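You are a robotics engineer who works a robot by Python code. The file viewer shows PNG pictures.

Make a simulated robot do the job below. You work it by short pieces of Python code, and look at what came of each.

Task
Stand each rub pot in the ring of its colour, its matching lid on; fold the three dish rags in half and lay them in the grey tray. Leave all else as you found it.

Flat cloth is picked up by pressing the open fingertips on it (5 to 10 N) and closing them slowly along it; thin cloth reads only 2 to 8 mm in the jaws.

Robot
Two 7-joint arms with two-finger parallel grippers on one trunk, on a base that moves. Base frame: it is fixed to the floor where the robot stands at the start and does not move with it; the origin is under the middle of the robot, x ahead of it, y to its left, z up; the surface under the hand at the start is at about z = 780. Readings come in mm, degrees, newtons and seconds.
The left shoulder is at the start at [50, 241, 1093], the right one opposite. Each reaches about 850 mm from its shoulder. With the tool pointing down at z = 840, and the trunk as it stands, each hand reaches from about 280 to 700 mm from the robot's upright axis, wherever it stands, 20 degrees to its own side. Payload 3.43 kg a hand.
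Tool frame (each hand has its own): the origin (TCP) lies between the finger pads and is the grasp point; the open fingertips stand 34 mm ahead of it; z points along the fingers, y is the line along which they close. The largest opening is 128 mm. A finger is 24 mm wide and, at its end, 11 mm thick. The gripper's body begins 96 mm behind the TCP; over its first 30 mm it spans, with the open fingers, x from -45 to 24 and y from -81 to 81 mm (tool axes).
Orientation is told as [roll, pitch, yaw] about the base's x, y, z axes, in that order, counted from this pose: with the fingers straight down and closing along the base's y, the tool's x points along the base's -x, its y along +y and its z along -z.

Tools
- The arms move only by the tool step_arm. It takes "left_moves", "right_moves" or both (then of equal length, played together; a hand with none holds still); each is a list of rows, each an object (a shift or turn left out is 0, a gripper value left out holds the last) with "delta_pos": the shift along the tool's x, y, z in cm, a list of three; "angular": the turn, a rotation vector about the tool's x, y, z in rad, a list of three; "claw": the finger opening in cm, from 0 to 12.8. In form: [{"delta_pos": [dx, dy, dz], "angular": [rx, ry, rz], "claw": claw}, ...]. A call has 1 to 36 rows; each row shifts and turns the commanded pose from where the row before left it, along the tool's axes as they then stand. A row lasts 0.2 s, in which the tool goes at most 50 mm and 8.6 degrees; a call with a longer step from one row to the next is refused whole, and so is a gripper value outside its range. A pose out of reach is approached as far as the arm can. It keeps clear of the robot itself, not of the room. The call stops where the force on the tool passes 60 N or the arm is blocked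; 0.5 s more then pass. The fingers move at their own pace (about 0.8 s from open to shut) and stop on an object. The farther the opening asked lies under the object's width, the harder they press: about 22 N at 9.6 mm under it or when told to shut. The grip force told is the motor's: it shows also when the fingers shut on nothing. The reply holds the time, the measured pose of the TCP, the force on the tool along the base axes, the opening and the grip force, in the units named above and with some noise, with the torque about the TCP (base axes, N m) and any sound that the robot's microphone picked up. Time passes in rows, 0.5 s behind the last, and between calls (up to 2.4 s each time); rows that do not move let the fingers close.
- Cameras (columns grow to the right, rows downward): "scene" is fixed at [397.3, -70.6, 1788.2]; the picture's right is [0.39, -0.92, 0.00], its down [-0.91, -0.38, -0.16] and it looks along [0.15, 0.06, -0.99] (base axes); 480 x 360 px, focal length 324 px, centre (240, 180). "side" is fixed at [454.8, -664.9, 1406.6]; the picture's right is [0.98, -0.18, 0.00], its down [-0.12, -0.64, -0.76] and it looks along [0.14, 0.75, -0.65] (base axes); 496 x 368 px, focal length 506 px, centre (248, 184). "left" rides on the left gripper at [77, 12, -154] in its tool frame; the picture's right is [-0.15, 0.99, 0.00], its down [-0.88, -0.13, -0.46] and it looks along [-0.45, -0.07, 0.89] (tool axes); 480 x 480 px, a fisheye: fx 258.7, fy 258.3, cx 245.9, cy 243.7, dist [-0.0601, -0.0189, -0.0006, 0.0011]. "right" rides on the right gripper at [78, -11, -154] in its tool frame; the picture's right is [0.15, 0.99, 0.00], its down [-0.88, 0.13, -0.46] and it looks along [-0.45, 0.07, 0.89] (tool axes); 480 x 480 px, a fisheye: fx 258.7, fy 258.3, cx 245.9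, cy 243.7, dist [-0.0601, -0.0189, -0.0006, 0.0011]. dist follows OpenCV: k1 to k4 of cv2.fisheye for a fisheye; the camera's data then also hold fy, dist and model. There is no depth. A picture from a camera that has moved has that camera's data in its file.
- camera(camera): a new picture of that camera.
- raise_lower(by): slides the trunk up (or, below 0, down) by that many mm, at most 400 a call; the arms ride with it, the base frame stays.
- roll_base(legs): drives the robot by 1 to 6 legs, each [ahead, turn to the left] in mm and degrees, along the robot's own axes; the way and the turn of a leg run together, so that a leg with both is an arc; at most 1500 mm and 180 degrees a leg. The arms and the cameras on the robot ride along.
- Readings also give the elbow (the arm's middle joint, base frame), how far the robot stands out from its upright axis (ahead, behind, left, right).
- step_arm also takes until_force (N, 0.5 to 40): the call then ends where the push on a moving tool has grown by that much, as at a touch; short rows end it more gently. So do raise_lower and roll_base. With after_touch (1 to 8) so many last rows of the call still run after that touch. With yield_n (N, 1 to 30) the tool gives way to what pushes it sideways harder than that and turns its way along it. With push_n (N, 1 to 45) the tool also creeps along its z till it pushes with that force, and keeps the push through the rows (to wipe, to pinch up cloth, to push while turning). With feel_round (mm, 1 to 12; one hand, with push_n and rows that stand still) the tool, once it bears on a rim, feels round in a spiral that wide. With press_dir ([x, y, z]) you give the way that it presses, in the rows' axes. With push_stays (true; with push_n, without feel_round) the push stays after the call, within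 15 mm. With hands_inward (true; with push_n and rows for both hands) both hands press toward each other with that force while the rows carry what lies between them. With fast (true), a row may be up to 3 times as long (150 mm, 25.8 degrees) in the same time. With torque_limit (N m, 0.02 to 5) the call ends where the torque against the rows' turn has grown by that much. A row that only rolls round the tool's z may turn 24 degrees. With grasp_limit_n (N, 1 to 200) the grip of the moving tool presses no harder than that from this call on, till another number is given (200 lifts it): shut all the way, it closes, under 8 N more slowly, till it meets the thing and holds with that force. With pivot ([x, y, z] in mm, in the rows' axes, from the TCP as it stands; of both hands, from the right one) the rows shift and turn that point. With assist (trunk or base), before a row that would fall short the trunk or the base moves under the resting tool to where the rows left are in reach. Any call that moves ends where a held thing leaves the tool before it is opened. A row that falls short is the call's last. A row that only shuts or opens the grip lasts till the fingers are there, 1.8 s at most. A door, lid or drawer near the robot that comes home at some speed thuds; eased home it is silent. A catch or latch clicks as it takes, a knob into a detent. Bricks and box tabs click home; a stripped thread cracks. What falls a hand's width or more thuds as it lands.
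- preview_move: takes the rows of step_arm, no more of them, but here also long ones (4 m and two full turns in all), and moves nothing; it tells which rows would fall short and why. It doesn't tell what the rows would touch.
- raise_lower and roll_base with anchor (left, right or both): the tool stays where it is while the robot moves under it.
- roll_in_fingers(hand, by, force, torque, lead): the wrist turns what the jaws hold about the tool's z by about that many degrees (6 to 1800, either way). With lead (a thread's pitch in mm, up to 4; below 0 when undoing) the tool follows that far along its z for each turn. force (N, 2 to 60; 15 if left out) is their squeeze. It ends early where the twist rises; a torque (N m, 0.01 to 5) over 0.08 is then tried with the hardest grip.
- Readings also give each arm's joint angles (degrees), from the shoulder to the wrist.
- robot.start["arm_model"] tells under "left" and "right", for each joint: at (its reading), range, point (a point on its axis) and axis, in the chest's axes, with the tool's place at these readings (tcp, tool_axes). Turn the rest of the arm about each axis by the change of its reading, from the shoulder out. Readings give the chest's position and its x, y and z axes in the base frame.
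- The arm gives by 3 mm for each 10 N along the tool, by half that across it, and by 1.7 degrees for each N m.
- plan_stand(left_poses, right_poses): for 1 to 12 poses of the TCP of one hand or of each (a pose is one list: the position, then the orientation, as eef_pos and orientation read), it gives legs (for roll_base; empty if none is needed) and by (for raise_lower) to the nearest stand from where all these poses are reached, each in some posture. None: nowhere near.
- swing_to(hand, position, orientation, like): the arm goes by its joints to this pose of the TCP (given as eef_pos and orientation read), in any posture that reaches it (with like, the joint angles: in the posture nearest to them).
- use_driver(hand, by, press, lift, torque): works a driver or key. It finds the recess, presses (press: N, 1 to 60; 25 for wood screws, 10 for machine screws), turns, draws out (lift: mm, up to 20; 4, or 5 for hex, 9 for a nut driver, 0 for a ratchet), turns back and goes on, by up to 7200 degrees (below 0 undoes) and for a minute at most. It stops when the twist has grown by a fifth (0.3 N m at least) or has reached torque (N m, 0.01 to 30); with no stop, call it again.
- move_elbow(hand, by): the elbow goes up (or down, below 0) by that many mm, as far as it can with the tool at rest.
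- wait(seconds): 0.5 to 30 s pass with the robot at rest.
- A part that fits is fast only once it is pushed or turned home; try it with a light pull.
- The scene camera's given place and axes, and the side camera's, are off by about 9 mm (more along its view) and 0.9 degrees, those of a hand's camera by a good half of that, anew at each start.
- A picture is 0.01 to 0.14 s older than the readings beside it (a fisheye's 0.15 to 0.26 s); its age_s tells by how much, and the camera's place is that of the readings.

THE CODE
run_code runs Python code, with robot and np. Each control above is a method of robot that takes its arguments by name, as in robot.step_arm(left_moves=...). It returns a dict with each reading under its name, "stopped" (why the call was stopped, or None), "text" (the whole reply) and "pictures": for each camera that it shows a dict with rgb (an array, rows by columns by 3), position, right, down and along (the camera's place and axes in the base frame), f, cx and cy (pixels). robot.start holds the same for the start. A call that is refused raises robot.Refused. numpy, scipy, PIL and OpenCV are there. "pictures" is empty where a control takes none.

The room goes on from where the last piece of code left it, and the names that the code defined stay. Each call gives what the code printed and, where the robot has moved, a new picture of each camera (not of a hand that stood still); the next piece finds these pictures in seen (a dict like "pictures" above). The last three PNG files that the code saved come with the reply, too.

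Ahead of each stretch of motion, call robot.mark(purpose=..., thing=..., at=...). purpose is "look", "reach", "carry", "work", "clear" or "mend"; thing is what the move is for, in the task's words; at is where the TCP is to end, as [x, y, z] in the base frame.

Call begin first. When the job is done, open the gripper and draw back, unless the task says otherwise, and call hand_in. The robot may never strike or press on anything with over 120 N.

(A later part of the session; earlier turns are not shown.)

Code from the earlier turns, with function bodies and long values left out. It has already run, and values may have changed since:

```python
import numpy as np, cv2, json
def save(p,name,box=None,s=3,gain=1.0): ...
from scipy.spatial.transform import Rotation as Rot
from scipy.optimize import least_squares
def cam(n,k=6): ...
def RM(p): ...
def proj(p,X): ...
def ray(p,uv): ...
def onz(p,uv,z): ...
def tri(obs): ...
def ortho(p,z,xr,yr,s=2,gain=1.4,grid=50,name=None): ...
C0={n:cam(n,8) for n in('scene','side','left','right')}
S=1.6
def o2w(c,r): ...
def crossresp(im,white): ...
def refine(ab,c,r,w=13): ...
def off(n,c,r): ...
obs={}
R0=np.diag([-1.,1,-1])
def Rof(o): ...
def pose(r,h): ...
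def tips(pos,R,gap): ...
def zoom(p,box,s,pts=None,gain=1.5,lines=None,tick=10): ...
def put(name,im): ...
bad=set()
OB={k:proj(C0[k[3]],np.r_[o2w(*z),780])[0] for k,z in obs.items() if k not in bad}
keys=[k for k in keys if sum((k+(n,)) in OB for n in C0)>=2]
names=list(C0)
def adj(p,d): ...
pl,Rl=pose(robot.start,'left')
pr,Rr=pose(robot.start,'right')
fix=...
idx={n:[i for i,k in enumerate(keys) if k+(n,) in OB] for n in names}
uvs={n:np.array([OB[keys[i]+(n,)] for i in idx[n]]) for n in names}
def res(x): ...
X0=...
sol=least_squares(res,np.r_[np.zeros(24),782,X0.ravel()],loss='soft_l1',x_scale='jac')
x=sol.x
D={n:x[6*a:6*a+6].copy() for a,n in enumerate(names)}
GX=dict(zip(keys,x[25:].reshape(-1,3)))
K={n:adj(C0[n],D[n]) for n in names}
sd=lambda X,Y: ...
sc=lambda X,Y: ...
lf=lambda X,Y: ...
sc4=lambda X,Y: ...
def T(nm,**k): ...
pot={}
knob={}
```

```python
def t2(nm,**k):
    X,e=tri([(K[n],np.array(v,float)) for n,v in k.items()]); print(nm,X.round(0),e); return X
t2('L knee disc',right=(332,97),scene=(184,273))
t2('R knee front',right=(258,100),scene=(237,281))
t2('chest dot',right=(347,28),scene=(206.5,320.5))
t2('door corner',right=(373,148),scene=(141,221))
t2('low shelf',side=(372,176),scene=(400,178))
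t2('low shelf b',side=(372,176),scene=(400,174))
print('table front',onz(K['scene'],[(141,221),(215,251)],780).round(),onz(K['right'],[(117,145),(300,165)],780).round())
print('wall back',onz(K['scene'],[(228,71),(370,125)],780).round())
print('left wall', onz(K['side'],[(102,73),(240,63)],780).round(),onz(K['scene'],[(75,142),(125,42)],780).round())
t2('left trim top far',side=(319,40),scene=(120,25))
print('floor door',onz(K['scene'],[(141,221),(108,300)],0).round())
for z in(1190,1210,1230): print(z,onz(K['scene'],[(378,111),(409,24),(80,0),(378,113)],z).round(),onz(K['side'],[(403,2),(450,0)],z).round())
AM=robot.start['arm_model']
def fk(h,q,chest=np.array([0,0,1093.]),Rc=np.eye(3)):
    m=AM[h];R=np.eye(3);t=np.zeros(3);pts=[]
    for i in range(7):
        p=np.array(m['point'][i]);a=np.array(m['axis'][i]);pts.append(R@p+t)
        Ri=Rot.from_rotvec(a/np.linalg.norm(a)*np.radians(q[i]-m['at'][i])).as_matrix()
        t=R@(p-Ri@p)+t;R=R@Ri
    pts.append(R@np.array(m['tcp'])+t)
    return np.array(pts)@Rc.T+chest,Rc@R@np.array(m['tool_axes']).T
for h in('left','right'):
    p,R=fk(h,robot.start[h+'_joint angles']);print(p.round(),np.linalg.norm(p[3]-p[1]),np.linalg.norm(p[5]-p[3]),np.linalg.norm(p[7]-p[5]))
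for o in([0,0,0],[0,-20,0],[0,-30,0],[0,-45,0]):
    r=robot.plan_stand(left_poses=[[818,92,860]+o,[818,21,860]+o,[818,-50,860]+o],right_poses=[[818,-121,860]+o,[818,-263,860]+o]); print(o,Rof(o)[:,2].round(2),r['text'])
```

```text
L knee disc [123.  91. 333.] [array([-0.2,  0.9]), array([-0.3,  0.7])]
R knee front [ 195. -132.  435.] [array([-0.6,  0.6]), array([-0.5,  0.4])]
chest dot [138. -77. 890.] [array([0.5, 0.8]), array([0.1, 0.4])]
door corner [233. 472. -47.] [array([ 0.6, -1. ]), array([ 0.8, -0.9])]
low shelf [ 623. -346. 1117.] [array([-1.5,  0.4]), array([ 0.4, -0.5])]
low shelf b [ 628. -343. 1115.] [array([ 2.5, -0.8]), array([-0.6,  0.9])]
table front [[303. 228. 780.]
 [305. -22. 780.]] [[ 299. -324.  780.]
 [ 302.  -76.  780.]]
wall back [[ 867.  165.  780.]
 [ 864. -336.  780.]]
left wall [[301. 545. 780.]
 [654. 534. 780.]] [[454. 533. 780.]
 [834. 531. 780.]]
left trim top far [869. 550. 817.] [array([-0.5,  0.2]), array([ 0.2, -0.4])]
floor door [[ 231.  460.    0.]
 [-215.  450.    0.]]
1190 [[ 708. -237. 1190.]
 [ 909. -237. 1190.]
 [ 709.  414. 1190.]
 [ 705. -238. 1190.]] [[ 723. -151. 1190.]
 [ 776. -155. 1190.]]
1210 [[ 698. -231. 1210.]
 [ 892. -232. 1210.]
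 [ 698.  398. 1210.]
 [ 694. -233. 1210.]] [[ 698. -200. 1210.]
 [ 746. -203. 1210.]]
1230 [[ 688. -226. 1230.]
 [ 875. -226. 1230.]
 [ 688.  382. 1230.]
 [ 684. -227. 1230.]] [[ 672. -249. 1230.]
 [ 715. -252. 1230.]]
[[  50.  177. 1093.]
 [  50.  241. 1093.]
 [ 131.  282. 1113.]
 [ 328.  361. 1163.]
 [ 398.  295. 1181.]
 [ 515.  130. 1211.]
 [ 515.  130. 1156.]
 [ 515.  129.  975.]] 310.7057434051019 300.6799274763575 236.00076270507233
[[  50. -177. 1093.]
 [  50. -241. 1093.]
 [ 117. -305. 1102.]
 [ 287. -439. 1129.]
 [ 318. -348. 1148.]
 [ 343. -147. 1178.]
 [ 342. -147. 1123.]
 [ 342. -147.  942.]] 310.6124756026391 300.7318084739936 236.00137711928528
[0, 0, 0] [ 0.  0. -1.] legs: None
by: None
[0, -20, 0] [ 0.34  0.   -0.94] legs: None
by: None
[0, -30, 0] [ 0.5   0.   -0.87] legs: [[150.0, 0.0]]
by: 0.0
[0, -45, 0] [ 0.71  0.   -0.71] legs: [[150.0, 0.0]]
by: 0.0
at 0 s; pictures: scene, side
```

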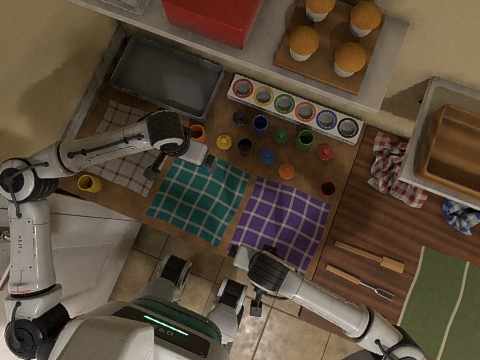

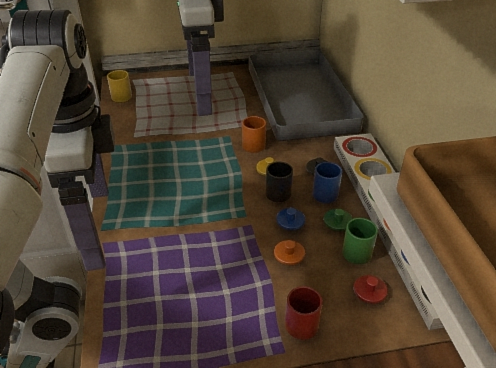

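```python
def vline(lst):
    A=[];b=[]
    for n,uv in lst:
        d=ray(K[n],uv)[0][:2];d/=np.linalg.norm(d);nn=np.array([-d[1],d[0]]);A.append(nn);b.append(nn@K[n]['position'][:2])
    s=np.linalg.lstsq(np.array(A),np.array(b),rcond=None)[0];return s.round(),(np.array(A)@s-b).round(1)
print('door gap',vline([('scene',(60,213.5)),('scene',(100,217)),('left',(368,42)),('left',(394,32)),('right',(430,168)),('right',(470,187))]))
print('door bottom',onz(K['side'],[(25,258),(70,252)],0).round(),onz(K['left'],[(290,2),(300,35)],0).round(),onz(K['right'],[(381,110),(375,148),(370,157),(374,172)],0).round())
t2('dummy',scene=(5,236),side=(3,3))
put('a.png',np.hstack([zoom(C0['scene'],(0,130,150,330),5,gain=1.5,tick=20),zoom(C0['side'],(0,0,150,200),5,gain=1.5,tick=20)]))
def circ(c,r,n=72): 
    a=np.linspace(0,2*np.pi,n+1);return np.c_[c[0]+r*np.cos(a),c[1]+r*np.sin(a),np.full(n+1,c[2])]
ortho(K['scene'],806.5,(770,870),(-320,150),3.2,gain=1.3,grid=25,name='b.png')
L=[circ(c,23) for c in pot.values()]+[circ([c[0],c[1],780],23) for c in pot.values()]+[circ([c[0],c[1],790],25) for c in knob.values()]+[circ(c,7.5) for c in knob.values()]+[circ([818,92.6-71.3*i,806.5],r) for i in range(2) for r in(25,33)]
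put('c.png',zoom(K['side'],(230,100,430,345),6,lines=L))
```

```text
door gap (array([237., 446.]), array([ 0.3,  0.5, -1. ,  0.6,  0.8, -1.3]))
door bottom [[-122.  689.    0.]
 [  37.  690.    0.]] [[-232.  456.    0.]
 [   4.  453.    0.]] [[ 36. 454.   0.]
 [237. 455.   0.]
 [288. 438.   0.]
 [354. 479.   0.]]
dummy [ 156.  451. 1004.] [array([-1.5,  4.2]), array([ 5.4, -0.1])]
at 0 s; pictures: a.png, b.png, c.png
```

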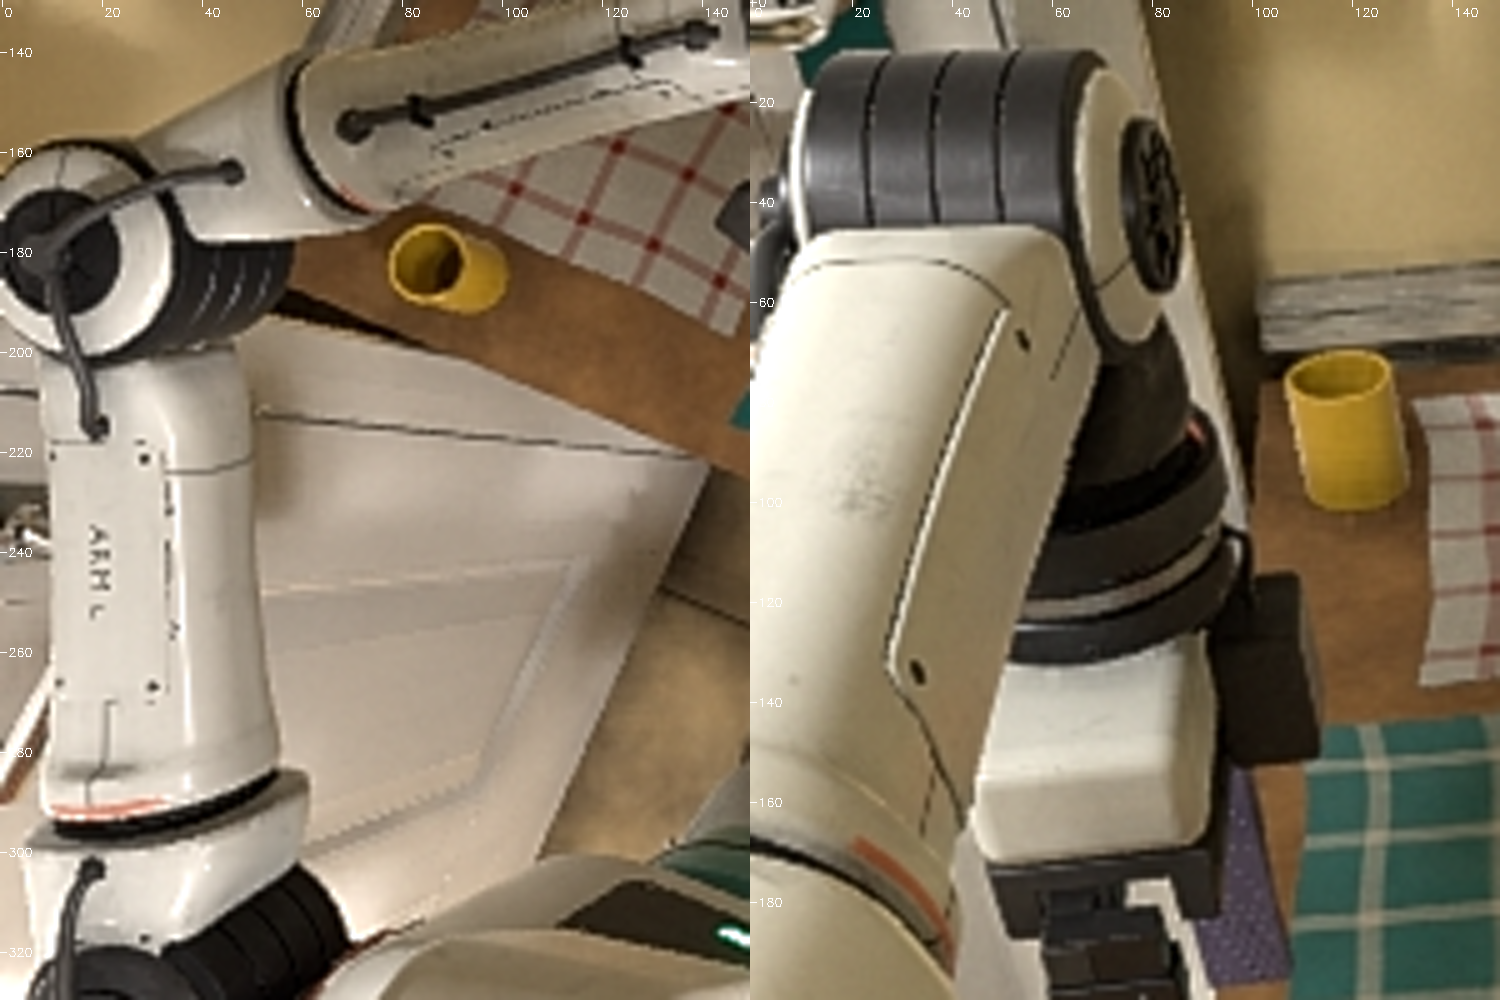

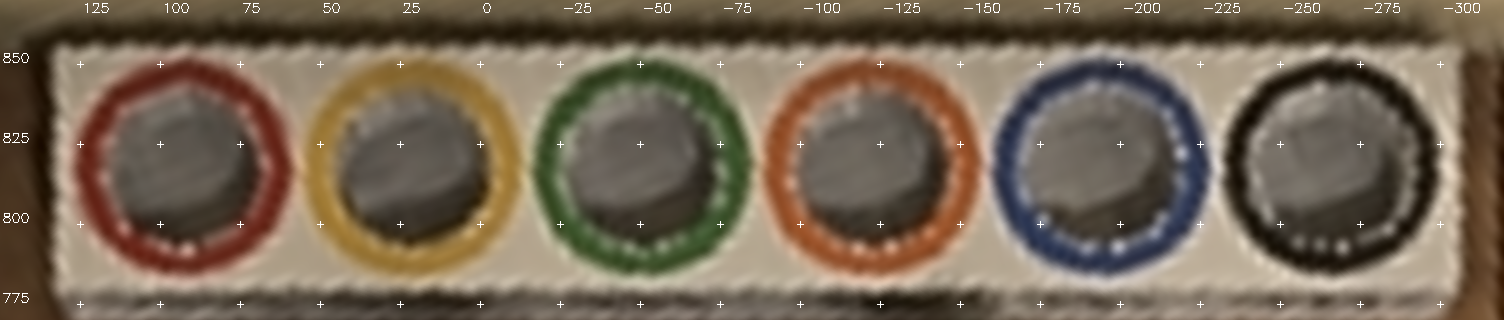

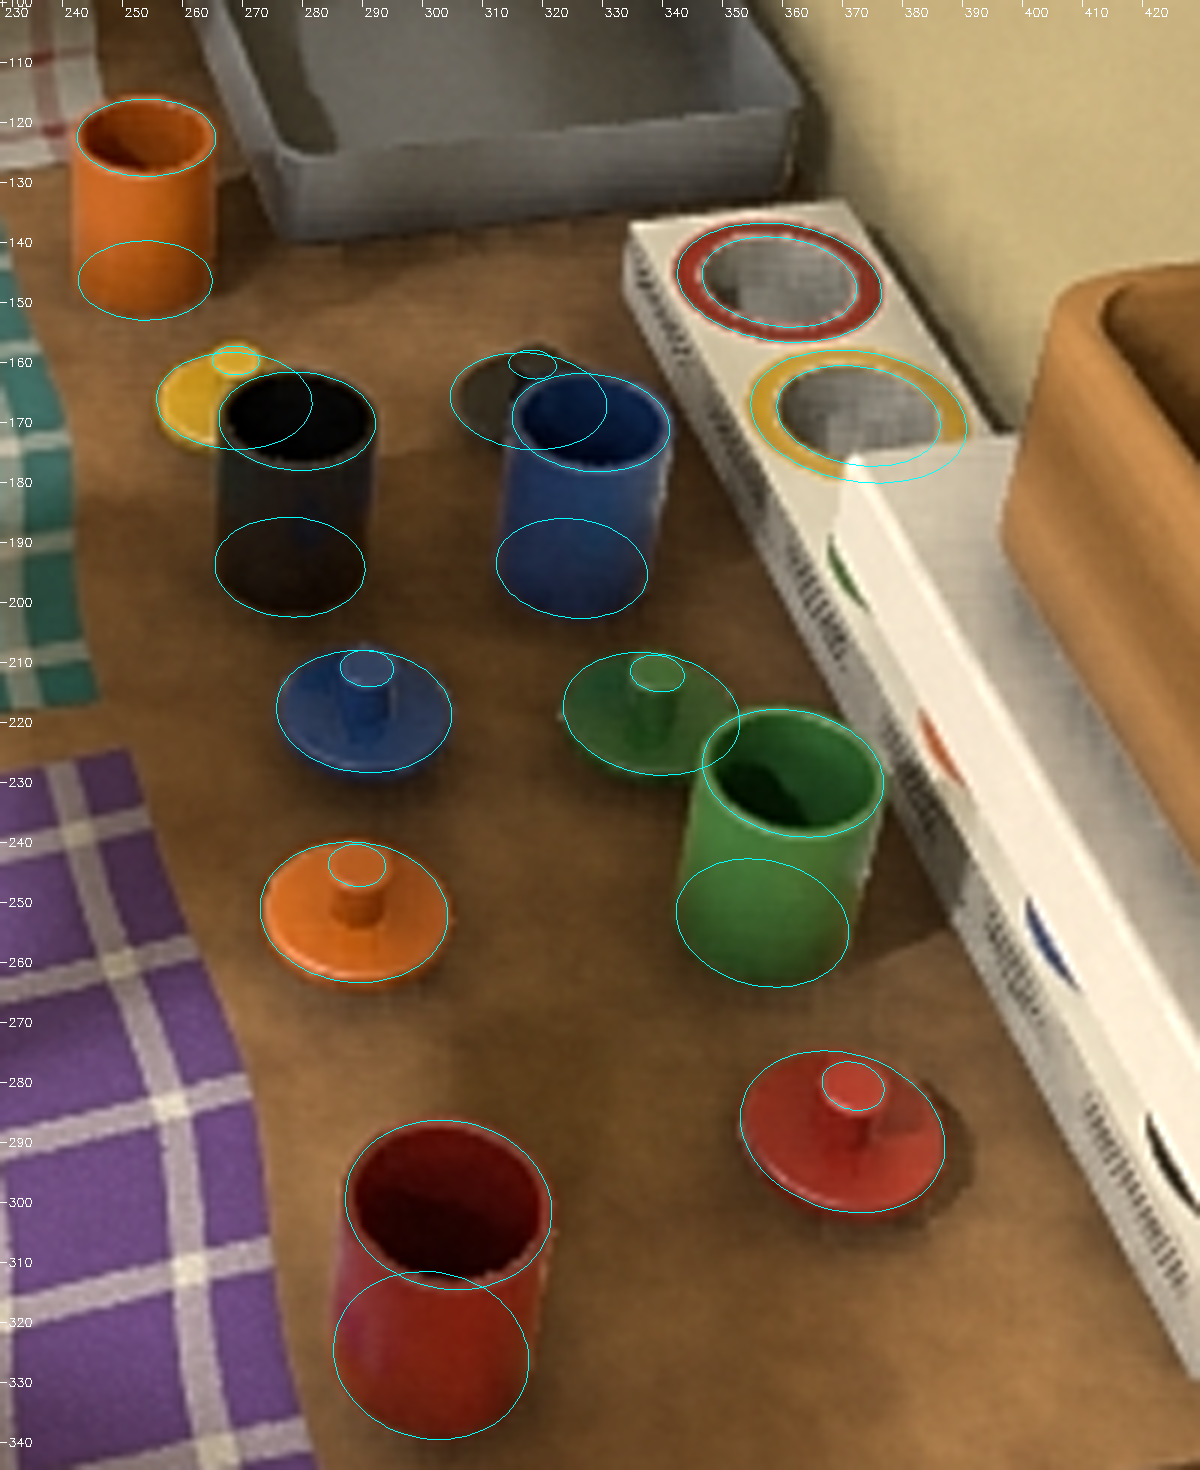

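```python
ST=dict(robot.start)
def upd(r):
    for k,v in r.items():
        if k not in('pictures',): ST[k]=v
    return r
def Rt(tilt,yaw=0,roll=0):
    return Rot.from_euler('z',yaw,degrees=True).as_matrix()@Rot.from_euler('y',-tilt,degrees=True).as_matrix()@Rot.from_euler('z',roll,degrees=True).as_matrix()@R0
def eul(R): return Rot.from_matrix(R@R0.T).as_euler('xyz',degrees=True)
def chest(): return np.array(ST['chest position'],float),np.array(ST['chest axes'],float).T
def jac(h,q,ch):
    m=AM[h];R=np.eye(3);t=np.zeros(3);pts=[];ax=[]
    for i in range(7):
        p=np.array(m['point'][i]);a=np.array(m['axis'][i]);a=a/np.linalg.norm(a);pts.append(R@p+t);ax.append(R@a)
        Ri=Rot.from_rotvec(a*np.radians(q[i]-m['at'][i])).as_matrix()
        t=R@(p-Ri@p)+t;R=R@Ri
    tcp=R@np.array(m['tcp'])+t;c,Rc=ch
    J=np.array([np.r_[Rc@np.cross(a,tcp-p)/1000,Rc@a] for a,p in zip(ax,pts)]).T
    return Rc@tcp+c,Rc@R@np.array(m['tool_axes']).T,J
def ik(h,p,R,q,ch,it=40):
    q=np.array(q,float);lo,hi=np.array(AM[h]['range']).T
    for _ in range(it):
        pp,RR,J=jac(h,q,ch);e=np.r_[(p-pp)/1000,Rot.from_matrix(R@RR.T).as_rotvec()]
        if np.linalg.norm(e)<1e-4:break
        dq=J.T@np.linalg.solve(J@J.T+1e-4*np.eye(6),e);dq*=min(1,.3/np.abs(dq).max())
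        q=np.clip(q+np.degrees(dq),lo,hi)
    return q,np.linalg.norm(e[:3])*1000+np.degrees(np.linalg.norm(e[3:]))
BOX={'door':([-900,438,0],[295,700,2100]),'handle':([20,385,940],[210,440,1060]),'wallL':([-900,545,0],[900,700,2500]),'back':([864,-1500,0],[1000,700,2500]),
'shelf':([683,-232,1203],[900,560,1450]),'shelfR':([618,-1100,1090],[900,-340,1300]),'table':([300,-1200,700],[900,560,780])}
def balls(h,q,ch):
    P_,R=fk(h,q,*ch);L=[]
    for a in(.3,.55,.8):L.append((P_[1]+(P_[3]-P_[1])*a,50,'upper'))
    L.append((P_[3],65,'elbow'))
    for a in(.25,.5,.75):L.append((P_[3]+(P_[5]-P_[3])*a,46,'fore'))
    L.append((P_[5],56,'wrist'));s=1 if h=='left' else -1
    for v,r,n in(([0,0,-180],48,'flange'),([0,55,-120],36,'body'),([0,-55,-120],36,'body'),([-40,0,-130],36,'box'),([80,12*s,-165],28,'cam')):L.append((P_[7]+R@v,r,n))
    return L
def clear(h,q,ch):
    best=(1e9,'')
    for c,r,n in balls(h,q,ch):
        for b,(lo,hi) in BOX.items():
            d=np.linalg.norm(np.maximum(np.maximum(np.array(lo)-c,c-np.array(hi)),0))-r
            if d<best[0]:best=(round(d),n+'-'+b)
    return best
def family(h,p,R,ch,n=60,seed=0):
    rg=np.random.default_rng(seed);lo,hi=np.array(AM[h]['range']).T;out=[]
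    for _ in range(n):
        q0=np.clip(np.array(ST[h+'_joint angles'])+rg.normal(0,35,7),lo,hi);q,e=ik(h,p,R,q0,ch,60)
        if e<.5: out.append((fk(h,q,*ch)[0][3].round(),q.round(),clear(h,q,ch),round(min((q-lo).min(),(hi-q).min()))))
    return sorted(out,key=lambda o:o[0][2])
def potT(c,yaw,tilt=35,zb=780):
    t=np.radians(tilt);f=np.array([np.cos(np.radians(yaw)),np.sin(np.radians(yaw)),0])
    a=-2+12*np.cos(t)-34*np.sin(t);z=30+12*np.sin(t)+34*np.cos(t)
    return np.r_[c[:2],zb+z]+a*f,Rt(tilt,yaw)
ch0=chest()
for yaw in(45,70,90,110):
    p,R=potT(pot['yellow'],yaw);print('yaw',yaw,p.round())
    F=family('left',p,R,ch0,40)
    for o in F[::max(1,len(F)//8)]:print('  ',*o)
r=robot.preview_move(left_moves=[{'delta_pos':[10,15,5],'angular':[0,0,-1.0]}]);print(r['text'],r.keys())
```

```text
yaw 45 [343. 406. 845.]
yaw 70 [347. 403. 845.]
   [ 143.  532. 1037.] [  55.   73.  -65.  137.   49. -114.  126.] (-65, 'elbow-door') 1
   [ 145.  533. 1047.] [  61.   74.  -72.  137.   50. -112.  127.] (-65, 'elbow-door') 3
   [ 151.  534. 1073.] [  79.   74.  -92.  137.   53. -108.  131.] (-65, 'elbow-door') 7
   [ 155.  534. 1091.] [  92.   74. -105.  137.   55. -105.  133.] (-65, 'elbow-door') 7
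   [ 160.  531. 1111.] [ 104.   72. -119.  137.   57. -102.  135.] (-65, 'elbow-door') 7
   [ 167.  524. 1142.] [ 119.   68. -136.  137.   60.  -96.  139.] (-65, 'elbow-door') 7
   [ 175.  514. 1172.] [ 129.   64. -147.  137.   62.  -91.  142.] (-65, 'elbow-door') 0
   [ 175.  514. 1172.] [ 129.   64. -147.  137.   62.  -91.  142.] (-65, 'elbow-door') 0
yaw 90 [351. 403. 845.]
   [ 189.  518. 1069.] [  81.   67.  -91.  127.   63. -115.  148.] (-65, 'elbow-door') 0
   [ 191.  518. 1083.] [  87.   67.  -98.  127.   65. -112.  149.] (-65, 'elbow-door') 3
   [ 197.  514. 1115.] [ 102.   65. -115.  127.   69. -106.  152.] (-65, 'elbow-door') 9
   [ 199.  512. 1122.] [ 105.   64. -119.  127.   70. -105.  152.] (-65, 'elbow-door') 10
   [ 206.  502. 1158.] [ 117.   60. -134.  127.   74.  -98.  155.] (-65, 'elbow-door') 13
   [ 214.  485. 1193.] [ 126.   54. -145.  127.   77.  -90.  157.] (-65, 'elbow-door') 2
   [ 215.  482. 1199.] [ 128.   53. -147.  127.   78.  -89.  157.] (-65, 'elbow-door') 0
   [ 215.  482. 1199.] [ 128.   53. -147.  127.   78.  -89.  157.] (-65, 'elbow-door') 0
yaw 110 [355. 403. 845.]
   [212. 143. 847.] [  30.  -20.   21.  116.  -75. -115.   51.] (46, 'elbow-table') 0
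   [ 213.  506. 1085.] [  88.   62.  -98.  116.   75. -115.  163.] (-65, 'elbow-door') 0
   [ 213.  505. 1086.] [  89.   62.  -99.  116.   75. -115.  163.] (-65, 'elbow-door') 0
   [ 218.  502. 1114.] [ 100.   60. -112.  116.   79. -109.  164.] (-65, 'elbow-door') 6
   [ 221.  498. 1131.] [ 106.   59. -120.  116.   81. -106.  165.] (-65, 'elbow-door') 7
   [ 227.  486. 1164.] [ 116.   55. -133.  116.   86.  -99.  166.] (-65, 'elbow-door') 6
   [ 233.  471. 1194.] [ 123.   50. -143.  116.   90.  -92.  166.] (-65, 'elbow-door') 4
   [ 236.  462. 1207.] [ 126.   47. -147.  116.   92.  -89.  166.] (-65, 'elbow-door') 0
   [ 236.  462. 1207.] [ 126.   47. -147.  116.   92.  -89.  166.] (-65, 'elbow-door') 0
every row is in reach dict_keys(['stopped', 'text', 'every row is in reach', 'pictures'])
at 0 s; pictures: scene, side
```

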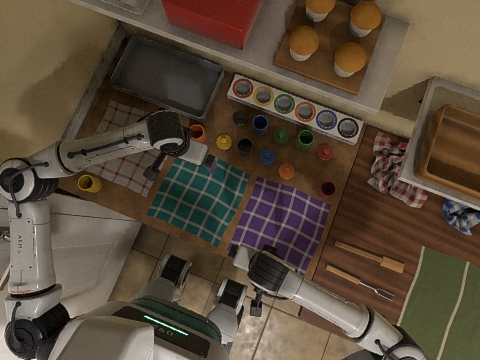

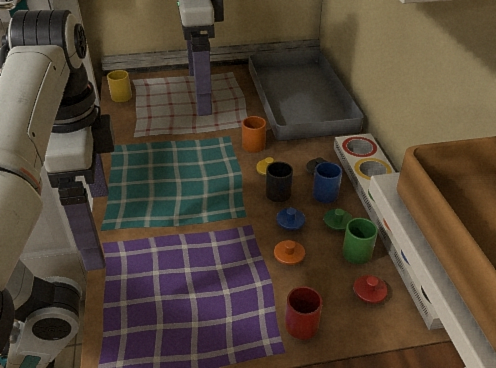

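```python
def sweep(h,p,R,ch,q0,step=6):
    lo,hi=np.array(AM[h]['range']).T;out=[]
    qs,e=ik(h,p,R,q0,ch,100)
    if e>.5:
        F=family(h,p,R,ch,20)
        if not F:return []
        qs=F[len(F)//2][1]
    for sg in(1,-1):
        q=qs.copy();nprev=None
        for _ in range(80):
            J=jac(h,q,ch)[2];n=np.linalg.svd(J)[2][-1]
            n=n*sg*np.sign(n[np.argmax(np.abs(n))]) if nprev is None else n*np.sign(n@nprev)
            nprev=n;q2,e=ik(h,p,R,q+n*step,ch)
            if e>.5 or np.abs(q2-q).max()<1:break
            q=q2;out.append((fk(h,q,*ch)[0][3].round(),q.round(1),clear(h,q,ch),round(min((q-lo).min(),(hi-q).min()))))
    return sorted(out,key=lambda o:o[0][2])
def chf(x=0,y=0,hd=0,dz=0): return np.array([x,y,1093.+dz]),Rot.from_euler('z',hd,degrees=True).as_matrix()
for bx,dz,yaw in((0,130,55),(0,130,70),(0,130,85),(0,90,70),(130,130,85)):
    p,R=potT(pot['yellow'],yaw);print('base',bx,dz,'yaw',yaw,p.round())
    F=sweep('left',p,R,chf(bx,dz=dz),[20,20,-20,120,0,-90,55])
    for o in F[:24:3]:print('  ',*o)
```

```text
base 0 130 yaw 55 [345. 405. 845.]
   [ -5. 249. 917.] [-13.8   0.7  11.3 130.9 -20.5 -91.4  39.6] (14, 'body-handle') 13
   [ -8. 268. 919.] [-14.4   4.4   9.5 130.9 -18.8 -92.7  43.3] (14, 'body-handle') 13
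   [ 17. 173. 922.] [ -9.7 -13.9  19.4 130.9 -26.7 -85.1  25.3] (14, 'body-handle') 9
   [ 33. 138. 930.] [ -6.8 -20.9  23.9 130.9 -29.1 -81.5  18.4] (14, 'body-handle') 2
   [-12. 345. 937.] [-16.   19.3   2.3 130.9 -11.  -96.7  58.2] (-14, 'elbow-handle') 13
   [ -0. 413. 969.] [-15.6  34.   -5.2 130.9  -2.7 -98.5  73.3] (-45, 'elbow-handle') 13
   [  16.  456. 1001.] [-13.6  44.6 -11.8 130.9   3.6 -98.4  84.5] (-65, 'elbow-door') 13
   [  38.  489. 1036.] [ -9.4  54.3 -20.  130.9   9.4 -97.2  94.9] (-65, 'elbow-door') 13
base 0 130 yaw 70 [347. 403. 845.]
   [ 30. 240. 913.] [ -7.4  -0.7   7.7 125.8 -30.7 -99.   52.1] (32, 'body-handle') 16
   [ 27. 277. 915.] [  -8.1    6.4    3.8  125.8  -25.9 -102.4   58.7] (32, 'body-handle') 13
   [ 41. 185. 918.] [ -5.3 -11.4  13.9 125.8 -37.  -92.7  42.8] (32, 'body-handle') 12
   [ 27. 330. 926.] [  -8.2   16.8   -1.9  125.8  -18.2 -106.5   69. ] (-9, 'elbow-handle') 9
   [ 59. 132. 932.] [ -1.9 -21.8  20.9 125.8 -42.2 -85.5  34.1] (32, 'body-handle') 1
   [ 38. 394. 953.] [  -6.8   30.1   -9.9  125.8   -7.2 -109.5   83.2] (-65, 'elbow-handle') 5
   [ 52. 434. 979.] [  -4.1   39.5  -16.7  125.8    1.1 -110.1   93.7] (-65, 'elbow-handle') 5
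   [  70.  466. 1010.] [   0.5   48.1  -24.9  125.8    9.  -109.2  103.7] (-65, 'elbow-door') 6
base 0 130 yaw 85 [350. 403. 845.]
   [ 65. 253. 913.] [  -0.8    1.9    4.   119.1  -34.6 -108.7   66.9] (56, 'body-handle') 6
   [ 69. 218. 914.] [-1.000e-01 -4.800e+00  8.200e+00  1.191e+02 -4.010e+01 -1.045e+02
  6.110e+01] (56, 'body-handle') 11
   [ 65. 303. 919.] [  -1.    11.7   -2.   119.1  -25.6 -113.7   76.2] (20, 'elbow-handle') 1
   [ 85. 150. 928.] [  3.  -18.2  17.5 119.1 -49.7 -94.4  50.9] (56, 'body-handle') 5
base 0 90 yaw 70 [347. 403. 845.]
   [ 87. 482. 990.] [   5.6   52.5  -25.6  130.5   16.1 -114.7  105.8] (-65, 'elbow-door') 0
   [ 103.  502. 1023.] [  12.8   59.3  -35.5  130.5   22.9 -112.   114.2] (-65, 'elbow-door') 3
   [ 118.  514. 1051.] [  22.1   64.3  -47.   130.5   28.1 -109.1  120.8] (-65, 'elbow-door') 6
   [ 131.  521. 1076.] [  32.6   67.6  -59.4  130.5   32.  -106.3  125.8] (-65, 'elbow-door') 9
   [ 142.  525. 1096.] [  43.9   69.4  -72.1  130.5   35.  -103.7  129.8] (-65, 'elbow-door') 11
   [ 153.  526. 1114.] [  55.4   70.3  -84.9  130.5   37.5 -101.3  133.2] (-65, 'elbow-door') 14
   [ 163.  526. 1132.] [ 67.1  70.2 -97.9 130.5  39.8 -98.7 136.5] (-65, 'elbow-door') 14
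   [ 174.  524. 1151.] [  78.6   69.1 -110.8  130.5   42.   -96.   139.7] (-65, 'elbow-door') 14
base 130 130 yaw 85 [350. 403. 845.]
   [ 57. 235. 938.] [ -27.    -1.7    7.4  140.3  -33.1 -102.6   67.3] (56, 'body-handle') 4
   [ 55. 254. 939.] [ -27.4    2.1    5.9  140.3  -31.1 -104.6   70.6] (56, 'body-handle') 4
   [ 76. 157. 943.] [-24.1 -16.7  14.1 140.3 -39.9 -93.2  54.5] (56, 'body-handle') 4
   [ 55. 312. 947.] [ -28.2   13.     1.5  140.3  -24.3 -109.9   81.1] (8, 'elbow-handle') 4
   [ 64. 364. 963.] [ -28.    23.6   -2.8  140.3  -16.8 -113.8   92.1] (-44, 'elbow-handle') 1
at 0 s; pictures: none, as the robot has not moved
```

```python
np.set_printoptions(suppress=True,linewidth=170)
def cur(h): return pose(ST,h)
def dense(start,wps,blend=35):
    Ps=[np.array(start[0],float)]+[np.array(w[0],float) for w in wps]
    Rs=[start[1]]
    for w in wps: Rs.append(w[1] if len(w)>1 and w[1] is not None else Rs[-1])
    n=len(Ps)-1;L=[max(np.linalg.norm(Ps[i+1]-Ps[i]),1e-6) for i in range(n)]
    def at(u):
        i=min(int(u),n-1);f=u-i
        return Ps[i]+(Ps[i+1]-Ps[i])*f,Rs[i]@Rot.from_rotvec(f*Rot.from_matrix(Rs[i].T@Rs[i+1]).as_rotvec()).as_matrix()
    bl=[0]+[min(wps[i-1][3] if len(wps[i-1])>3 else blend,L[i-1]*(.5 if i>1 else .9),L[i]*(.5 if i<n-1 else .9)) for i in range(1,n)]+[0]
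    out=[]
    for i in range(n):
        a=i+bl[i]/L[i];b=i+1-bl[i+1]/L[i]
        for u in np.linspace(a,b,30): out.append((*at(u),u))
        if i<n-1 and bl[i+1]>0:
            c=i+1+bl[i+1]/L[i+1];p0,r0=at(b);p2,r2=at(c);r1=Rs[i+1]
            v0=Rot.from_matrix(r1.T@r0).as_rotvec();v2=Rot.from_matrix(r1.T@r2).as_rotvec()
            for t in np.linspace(0,1,20)[1:-1]:
                out.append(((1-t)**2*p0+2*t*(1-t)*Ps[i+1]+t*t*p2,r1@Rot.from_rotvec((1-t)**2*v0+t*t*v2).as_matrix(),b+(c-b)*t))
    return out
def cost(dn,v,w):
    s=[0]
    for a,b in zip(dn[:-1],dn[1:]): s.append(s[-1]+max(np.linalg.norm(b[0]-a[0])/v,np.degrees(Rot.from_matrix(a[1].T@b[1]).magnitude())/w,1e-7))
    return np.array(s)
def prof(N,ease=True):
    v=np.ones(N)
    if ease and N>=3: v=np.minimum(1,np.minimum((np.arange(N)+.9)/2.6,(np.arange(N)[::-1]+.6)/3.0))
    return np.r_[0,np.cumsum(v)]
def plan(h,wps,v=40,w=7.5,blend=35,N=None,start=None,ease=True):
    st=start or cur(h);dn=dense(st,wps,blend);s=cost(dn,v,w)
    if N is None:
        N=1
        while prof(N,ease)[-1]<s[-1]-1e-3: N+=1
    pr_=prof(N,ease);ts=pr_/pr_[-1]*s[-1];out=[]
    for t in ts[1:]:
        k=min(np.searchsorted(s,t),len(s)-1);k=max(k,1);f=np.clip((t-s[k-1])/(s[k]-s[k-1]),0,1);a,b=dn[k-1],dn[k]
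        u=a[2]+(b[2]-a[2])*f;seg=min(int(u-1e-6),len(wps)-1);cl=None
        for wp in wps[:seg+1]:
            if len(wp)>2 and wp[2] is not None: cl=wp[2]
        out.append((a[0]+(b[0]-a[0])*f,a[1]@Rot.from_rotvec(f*Rot.from_matrix(a[1].T@b[1]).as_rotvec()).as_matrix(),cl))
    return st,out
def rows(pl):
    (p,R),L=pl;out=[]
    for p2,R2,cl in L:
        r={'delta_pos':[float(x) for x in R.T@(p2-p)/10],'angular':[float(x) for x in Rot.from_matrix(R.T@R2).as_rotvec()]}
        if cl is not None:r['claw']=cl/10
        out.append(r);p,R=p2,R2
    return out
def sim(h,pl,q=None,ch=None,verbose=False):
    q=np.array(ST[h+'_joint angles'] if q is None else q,float);ch=ch or chest();best=(1e9,'');em=0;lo,hi=np.array(AM[h]['range']).T;mm=999
    for p,R,_ in pl[1]:
        q,e=ik(h,p,R,q,ch);c=clear(h,q,ch);best=min(best,c);em=max(em,e);mm=min(mm,(q-lo).min(),(hi-q).min())
        if verbose:print(p.round(),fk(h,q,*ch)[0][3].round(),q.round(),c,round(e,1))
    print('sim',h,len(pl[1]),'rows; clear',best,'err',round(em,1),'jmargin',round(mm),'end q',q.round(),'elbow',fk(h,q,*ch)[0][3].round());return q
def rep(r,hs=('left','right')):
    upd(r);print('t',r.get('time'),'stopped',r['stopped'],'chest',r.get('chest position'))
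    for h in hs: print(' ',h,r[h+'_eef_pos'],r[h+'_orientation'],'F',r[h+'_force'],'gap',r[h+'_finger_gap'],r[h+'_gripper_force'],'q',r[h+'_joint angles'],'el',r[h+'_elbow'],clear(h,r[h+'_joint angles'],chest()))
    known=('time','left_','right_','trunk','robot x','stands','chest')
    ex=[l for l in r['text'].split('\n') if not l.startswith(known)]
    if ex:print('  NOTE',ex)
    return r
chU=chf(dz=130)
qa=np.array(ST['left_joint angles'])
pY,RY=potT(pot['yellow'],72);pYpre=pY+RY[:,2]*-55+[0,0,20]
F=sweep('left',pYpre,RY,chU,[-8,6,4,126,-26,-102,59],3)
qb=min(F,key=lambda o:abs(o[0][1]-280)+(o[0][2]>1000)*999);print(pYpre,qb);qb=qb[1]
for t in np.linspace(0,1,11):
    q=qa+(qb-qa)*t;P_,R=fk('left',q,*chU);print(round(t,1),P_[7].round(),P_[5].round(),P_[3].round(),R[:,2].round(2),clear('left',q,chU))
pR,RR_=potT(pot['red'],0)
st=(cur('right')[0]+[0,0,130],cur('right')[1])
q=sim('right',plan('right',[(pR+[-40,0,70],RR_,70)],start=st),ch=chU,verbose=True)
```

```text
[337.90260118 373.08872527 909.78744918] (array([ 64., 231., 913.]), array([  -1.2,   -2. ,    1.7,  134.3,  -38.4, -113.9,   48. ]), (45, 'body-handle'), 1)
0.0 [ 515.  129. 1105.] [ 515.  130. 1341.] [ 328.  361. 1293.] [ 0. -0. -1.] (19, 'elbow-door')
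0.1 [ 514.   99. 1068.] [ 494.   94. 1303.] [ 341.  347. 1245.] [ 0.09  0.02 -1.  ] (38, 'elbow-door')
0.2 [ 514.   69. 1043.] [ 470.   71. 1274.] [ 345.  333. 1194.] [ 0.19 -0.01 -0.98] (52, 'elbow-door')
0.3 [ 515.   44. 1029.] [ 446.   61. 1254.] [ 340.  319. 1142.] [ 0.29 -0.07 -0.95] (62, 'elbow-door')
0.4 [ 519.   33. 1024.] [ 426.   64. 1239.] [ 324.  306. 1091.] [ 0.4  -0.13 -0.91] (70, 'elbow-door')
0.5 [ 525.   42. 1022.] [ 409.   79. 1224.] [ 298.  293. 1044.] [ 0.49 -0.16 -0.86] (61, 'upper-handle')
0.6 [ 528.   76. 1014.] [ 395.  104. 1207.] [ 264.  280. 1001.] [ 0.57 -0.12 -0.82] (53, 'elbow-handle')
0.7 [521. 133. 996.] [ 379.  135. 1185.] [222. 268. 966.] [ 0.6  -0.01 -0.8 ] (53, 'elbow-handle')
0.8 [492. 209. 967.] [ 360.  171. 1159.] [173. 255. 938.] [ 0.56  0.16 -0.81] (65, 'elbow-handle')
0.9 [432. 294. 934.] [ 333.  209. 1130.] [120. 243. 920.] [ 0.42  0.36 -0.83] (78, 'elbow-handle')
1.0 [338. 373. 910.] [ 296.  244. 1103.] [ 63. 231. 913.] [ 0.18  0.55 -0.82] (45, 'body-handle')
[ 351. -153. 1064.] [ 283. -444. 1255.] [ 97.  44. -82. 125. -80.  98. -98.] (259, 'box-shelf') 0.0
[ 372. -164. 1049.] [ 276. -453. 1247.] [  95.   47.  -83.  125.  -85.   96. -101.] (243, 'box-shelfR') 0.0
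[ 399. -179. 1029.] [ 266. -464. 1236.] [  93.   49.  -85.  125.  -93.   92. -105.] (221, 'box-shelfR') 0.0
[ 427. -195. 1009.] [ 257. -473. 1225.] [  90.   52.  -87.  124. -101.   88. -108.] (198, 'box-shelfR') 0.0
[ 455. -210.  988.] [ 248. -481. 1215.] [  88.   54.  -89.  122. -109.   83. -111.] (175, 'box-shelfR') 0.0
[ 482. -226.  968.] [ 240. -486. 1205.] [  85.   56.  -91.  119. -117.   77. -113.] (152, 'box-shelfR') 0.0
[ 510. -241.  947.] [ 235. -489. 1195.] [  82.   57.  -93.  116. -124.   70. -114.] (130, 'box-shelfR') 0.0
[ 534. -255.  930.] [ 232. -490. 1186.] [  79.   57.  -94.  113. -130.   65. -114.] (113, 'box-shelfR') 0.0
[ 549. -263.  919.] [ 231. -490. 1180.] [  77.   57.  -95.  110. -134.   61. -114.] (104, 'box-shelfR') 0.0
[ 554. -266.  915.] [ 231. -490. 1178.] [  76.   57.  -95.  109. -135.   59. -114.] (101, 'box-shelfR') 0.0
sim right 10 rows; clear (101, 'box-shelfR') err 0.0 jmargin 17 end q [  76.   57.  -95.  109. -135.   59. -114.] elbow [ 231. -490. 1178.]
at 0 s; pictures: none, as the robot has not moved
```

```python
robot.mark(purpose='reach',thing='yellow rub pot',at=[514.5,128.8,1104.8])
r=rep(robot.raise_lower(by=130))
```

```text
t 2.1 stopped None chest [0.2, -0.0, 1224.6]
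  left [514.6, 128.9, 1103.8] [-0.1, 0.0, 0.0] F [-1.3, 0.8, -1.3] gap 127.8 0.1 q [103.7, 26.4, -89.6, 80.5, 101.2, -98.2, 55.1] el [328.0, 361.0, 1293.0] (19, 'elbow-door')
  right [342.2, -147.3, 1070.5] [0.1, 0.2, -0.1] F [0.0, -0.4, -0.4] gap 127.8 0.0 q [97.4, 43.3, -81.0, 124.8, -77.2, 98.3, -96.9] el [287.0, -439.0, 1259.0] (260, 'fore-shelfR')
at 2 s; pictures: scene, right, left, side
```

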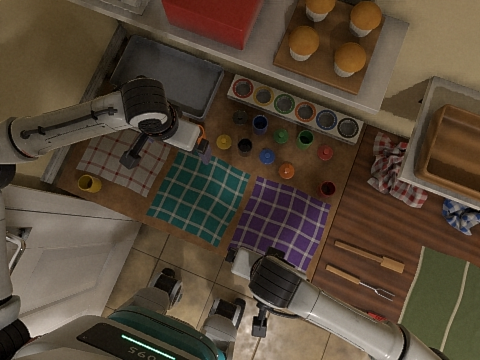

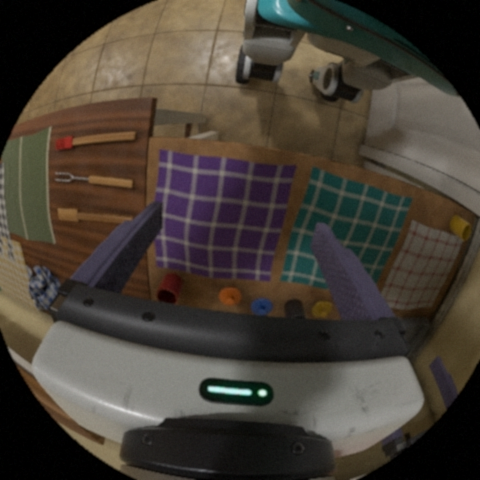

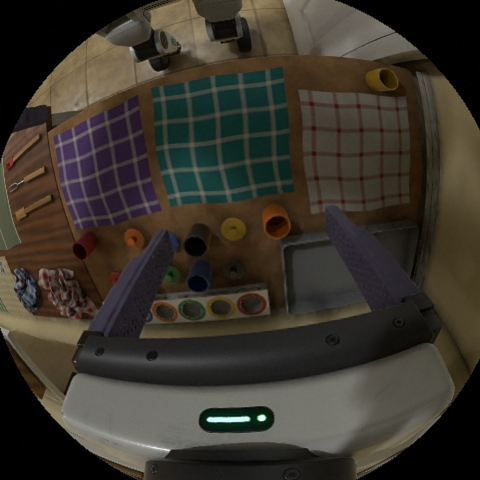

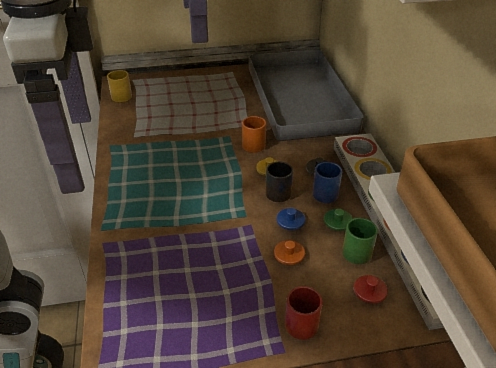

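```python
VIEWS=[]
for n in names: VIEWS.append(dict(n=n,p=C0[n],ob={k:OB[k+(n,)] for k in keys if k+(n,) in OB},fix=[(Xf,uv,s) for m,Xf,uv,s in fix if m==n],base=0))
def kc(n,k=6):
    p=cam(n,k);q=adj(p,D[n]);q['raw']=p;return q
def findcross(q,tol=3.):
    im=ortho(q,780.8,(230,850),(-350,550),S,gain=1,grid=0).astype(float);ab={w:crossresp(im,w) for w in(0,1)};out={}
    for k,X in GX.items():
        c,r=(550-X[1])*S,(850-X[0])*S;uv=proj(q,X)[0]
        if q.get('model')=='fisheye' and np.hypot(uv[0]-246,uv[1]-244)>235: continue
        if not(3<uv[0]<q['rgb'].shape[1]-3 and 3<uv[1]<q['rgb'].shape[0]-3):continue
        w=int(k[0]=='w');z=refine(ab[w],c,r)
        if z is None or np.hypot(z[0]-c,z[1]-r)>tol*S:continue
        ci,ri=int(z[0]),int(z[1]);cols=np.array([im[ri+a,ci+b] for a in(-18,18) for b in(-18,18)])+5;ch_=cols/cols.sum(1)[:,None]
        ok={'t':(ch_[:,1]>1.35*ch_[:,0]).all(),'p':(ch_[:,2]>1.35*ch_[:,1]).all(),'w':(np.abs(ch_[:,0]-ch_[:,1])<.05).all() and (ch_[:,2]<ch_[:,1]).all() and cols.mean()>45 and im[ri,ci,0]>1.3*im[ri,ci,1]}[k[0]]
        if ok: out[k]=proj(q,np.r_[o2w(*z),780.8])[0]
    return out
def BA():
    global D,GX
    ks=sorted(GX);ki={k:i for i,k in enumerate(ks)};nv=len(VIEWS);o=24+1+3*nv+4
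    pre=[(np.array([ki[k] for k in v['ob']],int),np.array(list(v['ob'].values())).reshape(-1,2)) for v in VIEWS]
    def res(x):
        r=[];X=x[o:].reshape(-1,3)
        for a,n in enumerate(names):
            s=1 if n in('scene','side') else .6;d=x[6*a:6*a+6];r+=[d[:3]/(np.array([5,5,8])*s),d[3:]/(np.radians(.55)*s)]
        for i,v in enumerate(VIEWS):
            a=names.index(v['n']);q=adj(v['p'],x[6*a:6*a+6]);e=x[25+3*i:28+3*i];r.append(e/(.5 if a>1 else .01))
            for Xf,uv,s in v['fix']: r.append((proj(q,Xf)[0]-uv)/s)
            q['position']=q['position']+e
            if len(pre[i][0]):r.append(((proj(q,X[pre[i][0]])-pre[i][1])/(.25 if a<2 else .35)).ravel())
        r.append((X[:,2]-x[24])/.7);r.append([(x[24]-781)/2]);r.append(x[o-4:o])
        return np.concatenate(r)
    x0=np.r_[np.concatenate([D[n] for n in names]),780.8,np.zeros(3*nv+4),np.array([GX[k] for k in ks]).ravel()]
    s=least_squares(res,x0,loss='soft_l1',x_scale='jac',max_nfev=25);x=s.x
    old=np.array([GX[k] for k in ks]);D={n:x[6*a:6*a+6].copy() for a,n in enumerate(names)};GX=dict(zip(ks,x[o:].reshape(-1,3)))
    print('BA cost',round(s.cost),len(s.fun),'z',x[24].round(1),'shift',(x[o:].reshape(-1,3)-old).mean(0).round(2))
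    for n in names:print(' ',n,D[n][:3].round(1),np.degrees(D[n][3:]).round(2))
    print('  view err',x[25:o-4].reshape(-1,3)[2:].round(1).tolist())
C1={n:kc(n) for n in names}
for n in names:
    ob=findcross(C1[n],4.);print(n,len(ob));VIEWS.append(dict(n=n,p=C1[n]['raw'],ob=ob,fix=[],base=0))
BA()
put('a.png',np.hstack([zoom(C1['scene'],(0,150,260,360),3,tick=20),zoom(C1['side'],(0,0,240,210),3,tick=20)]))
put('b.png',zoom(C1['right'],(140,0,480,200),4,gain=1.3,tick=20))
put('c.png',np.vstack([zoom(C1['left'],(70,0,370,100),5,gain=1.5,tick=20),zoom(C1['left'],(70,200,370,340),5,gain=1.5,tick=20)]))
```

```text
scene 55
side 63
left 71
right 55
BA cost 121 1064 z 781.0 shift [-0.09  0.04  0.25]
  scene [ 6.9  2.9 -9.4] [-0.39 -0.39  0.99]
  side [ 1.3  3.9 10. ] [-0.14 -0.18 -0.09]
  left [-0.5 -6.4 -1.4] [-0.22 -0.08  0.59]
  right [ 7.3 -1.7 -7.3] [-0.39 -0.03  0.12]
  view err [[-0.4, -0.0, 0.1], [-0.2, -0.0, -0.1], [0.0, 0.0, 0.0], [-0.0, 0.0, 0.0], [0.0, -0.1, 0.0], [0.2, 0.5, 0.4]]
at 2 s; pictures: a.png, b.png, c.png
```

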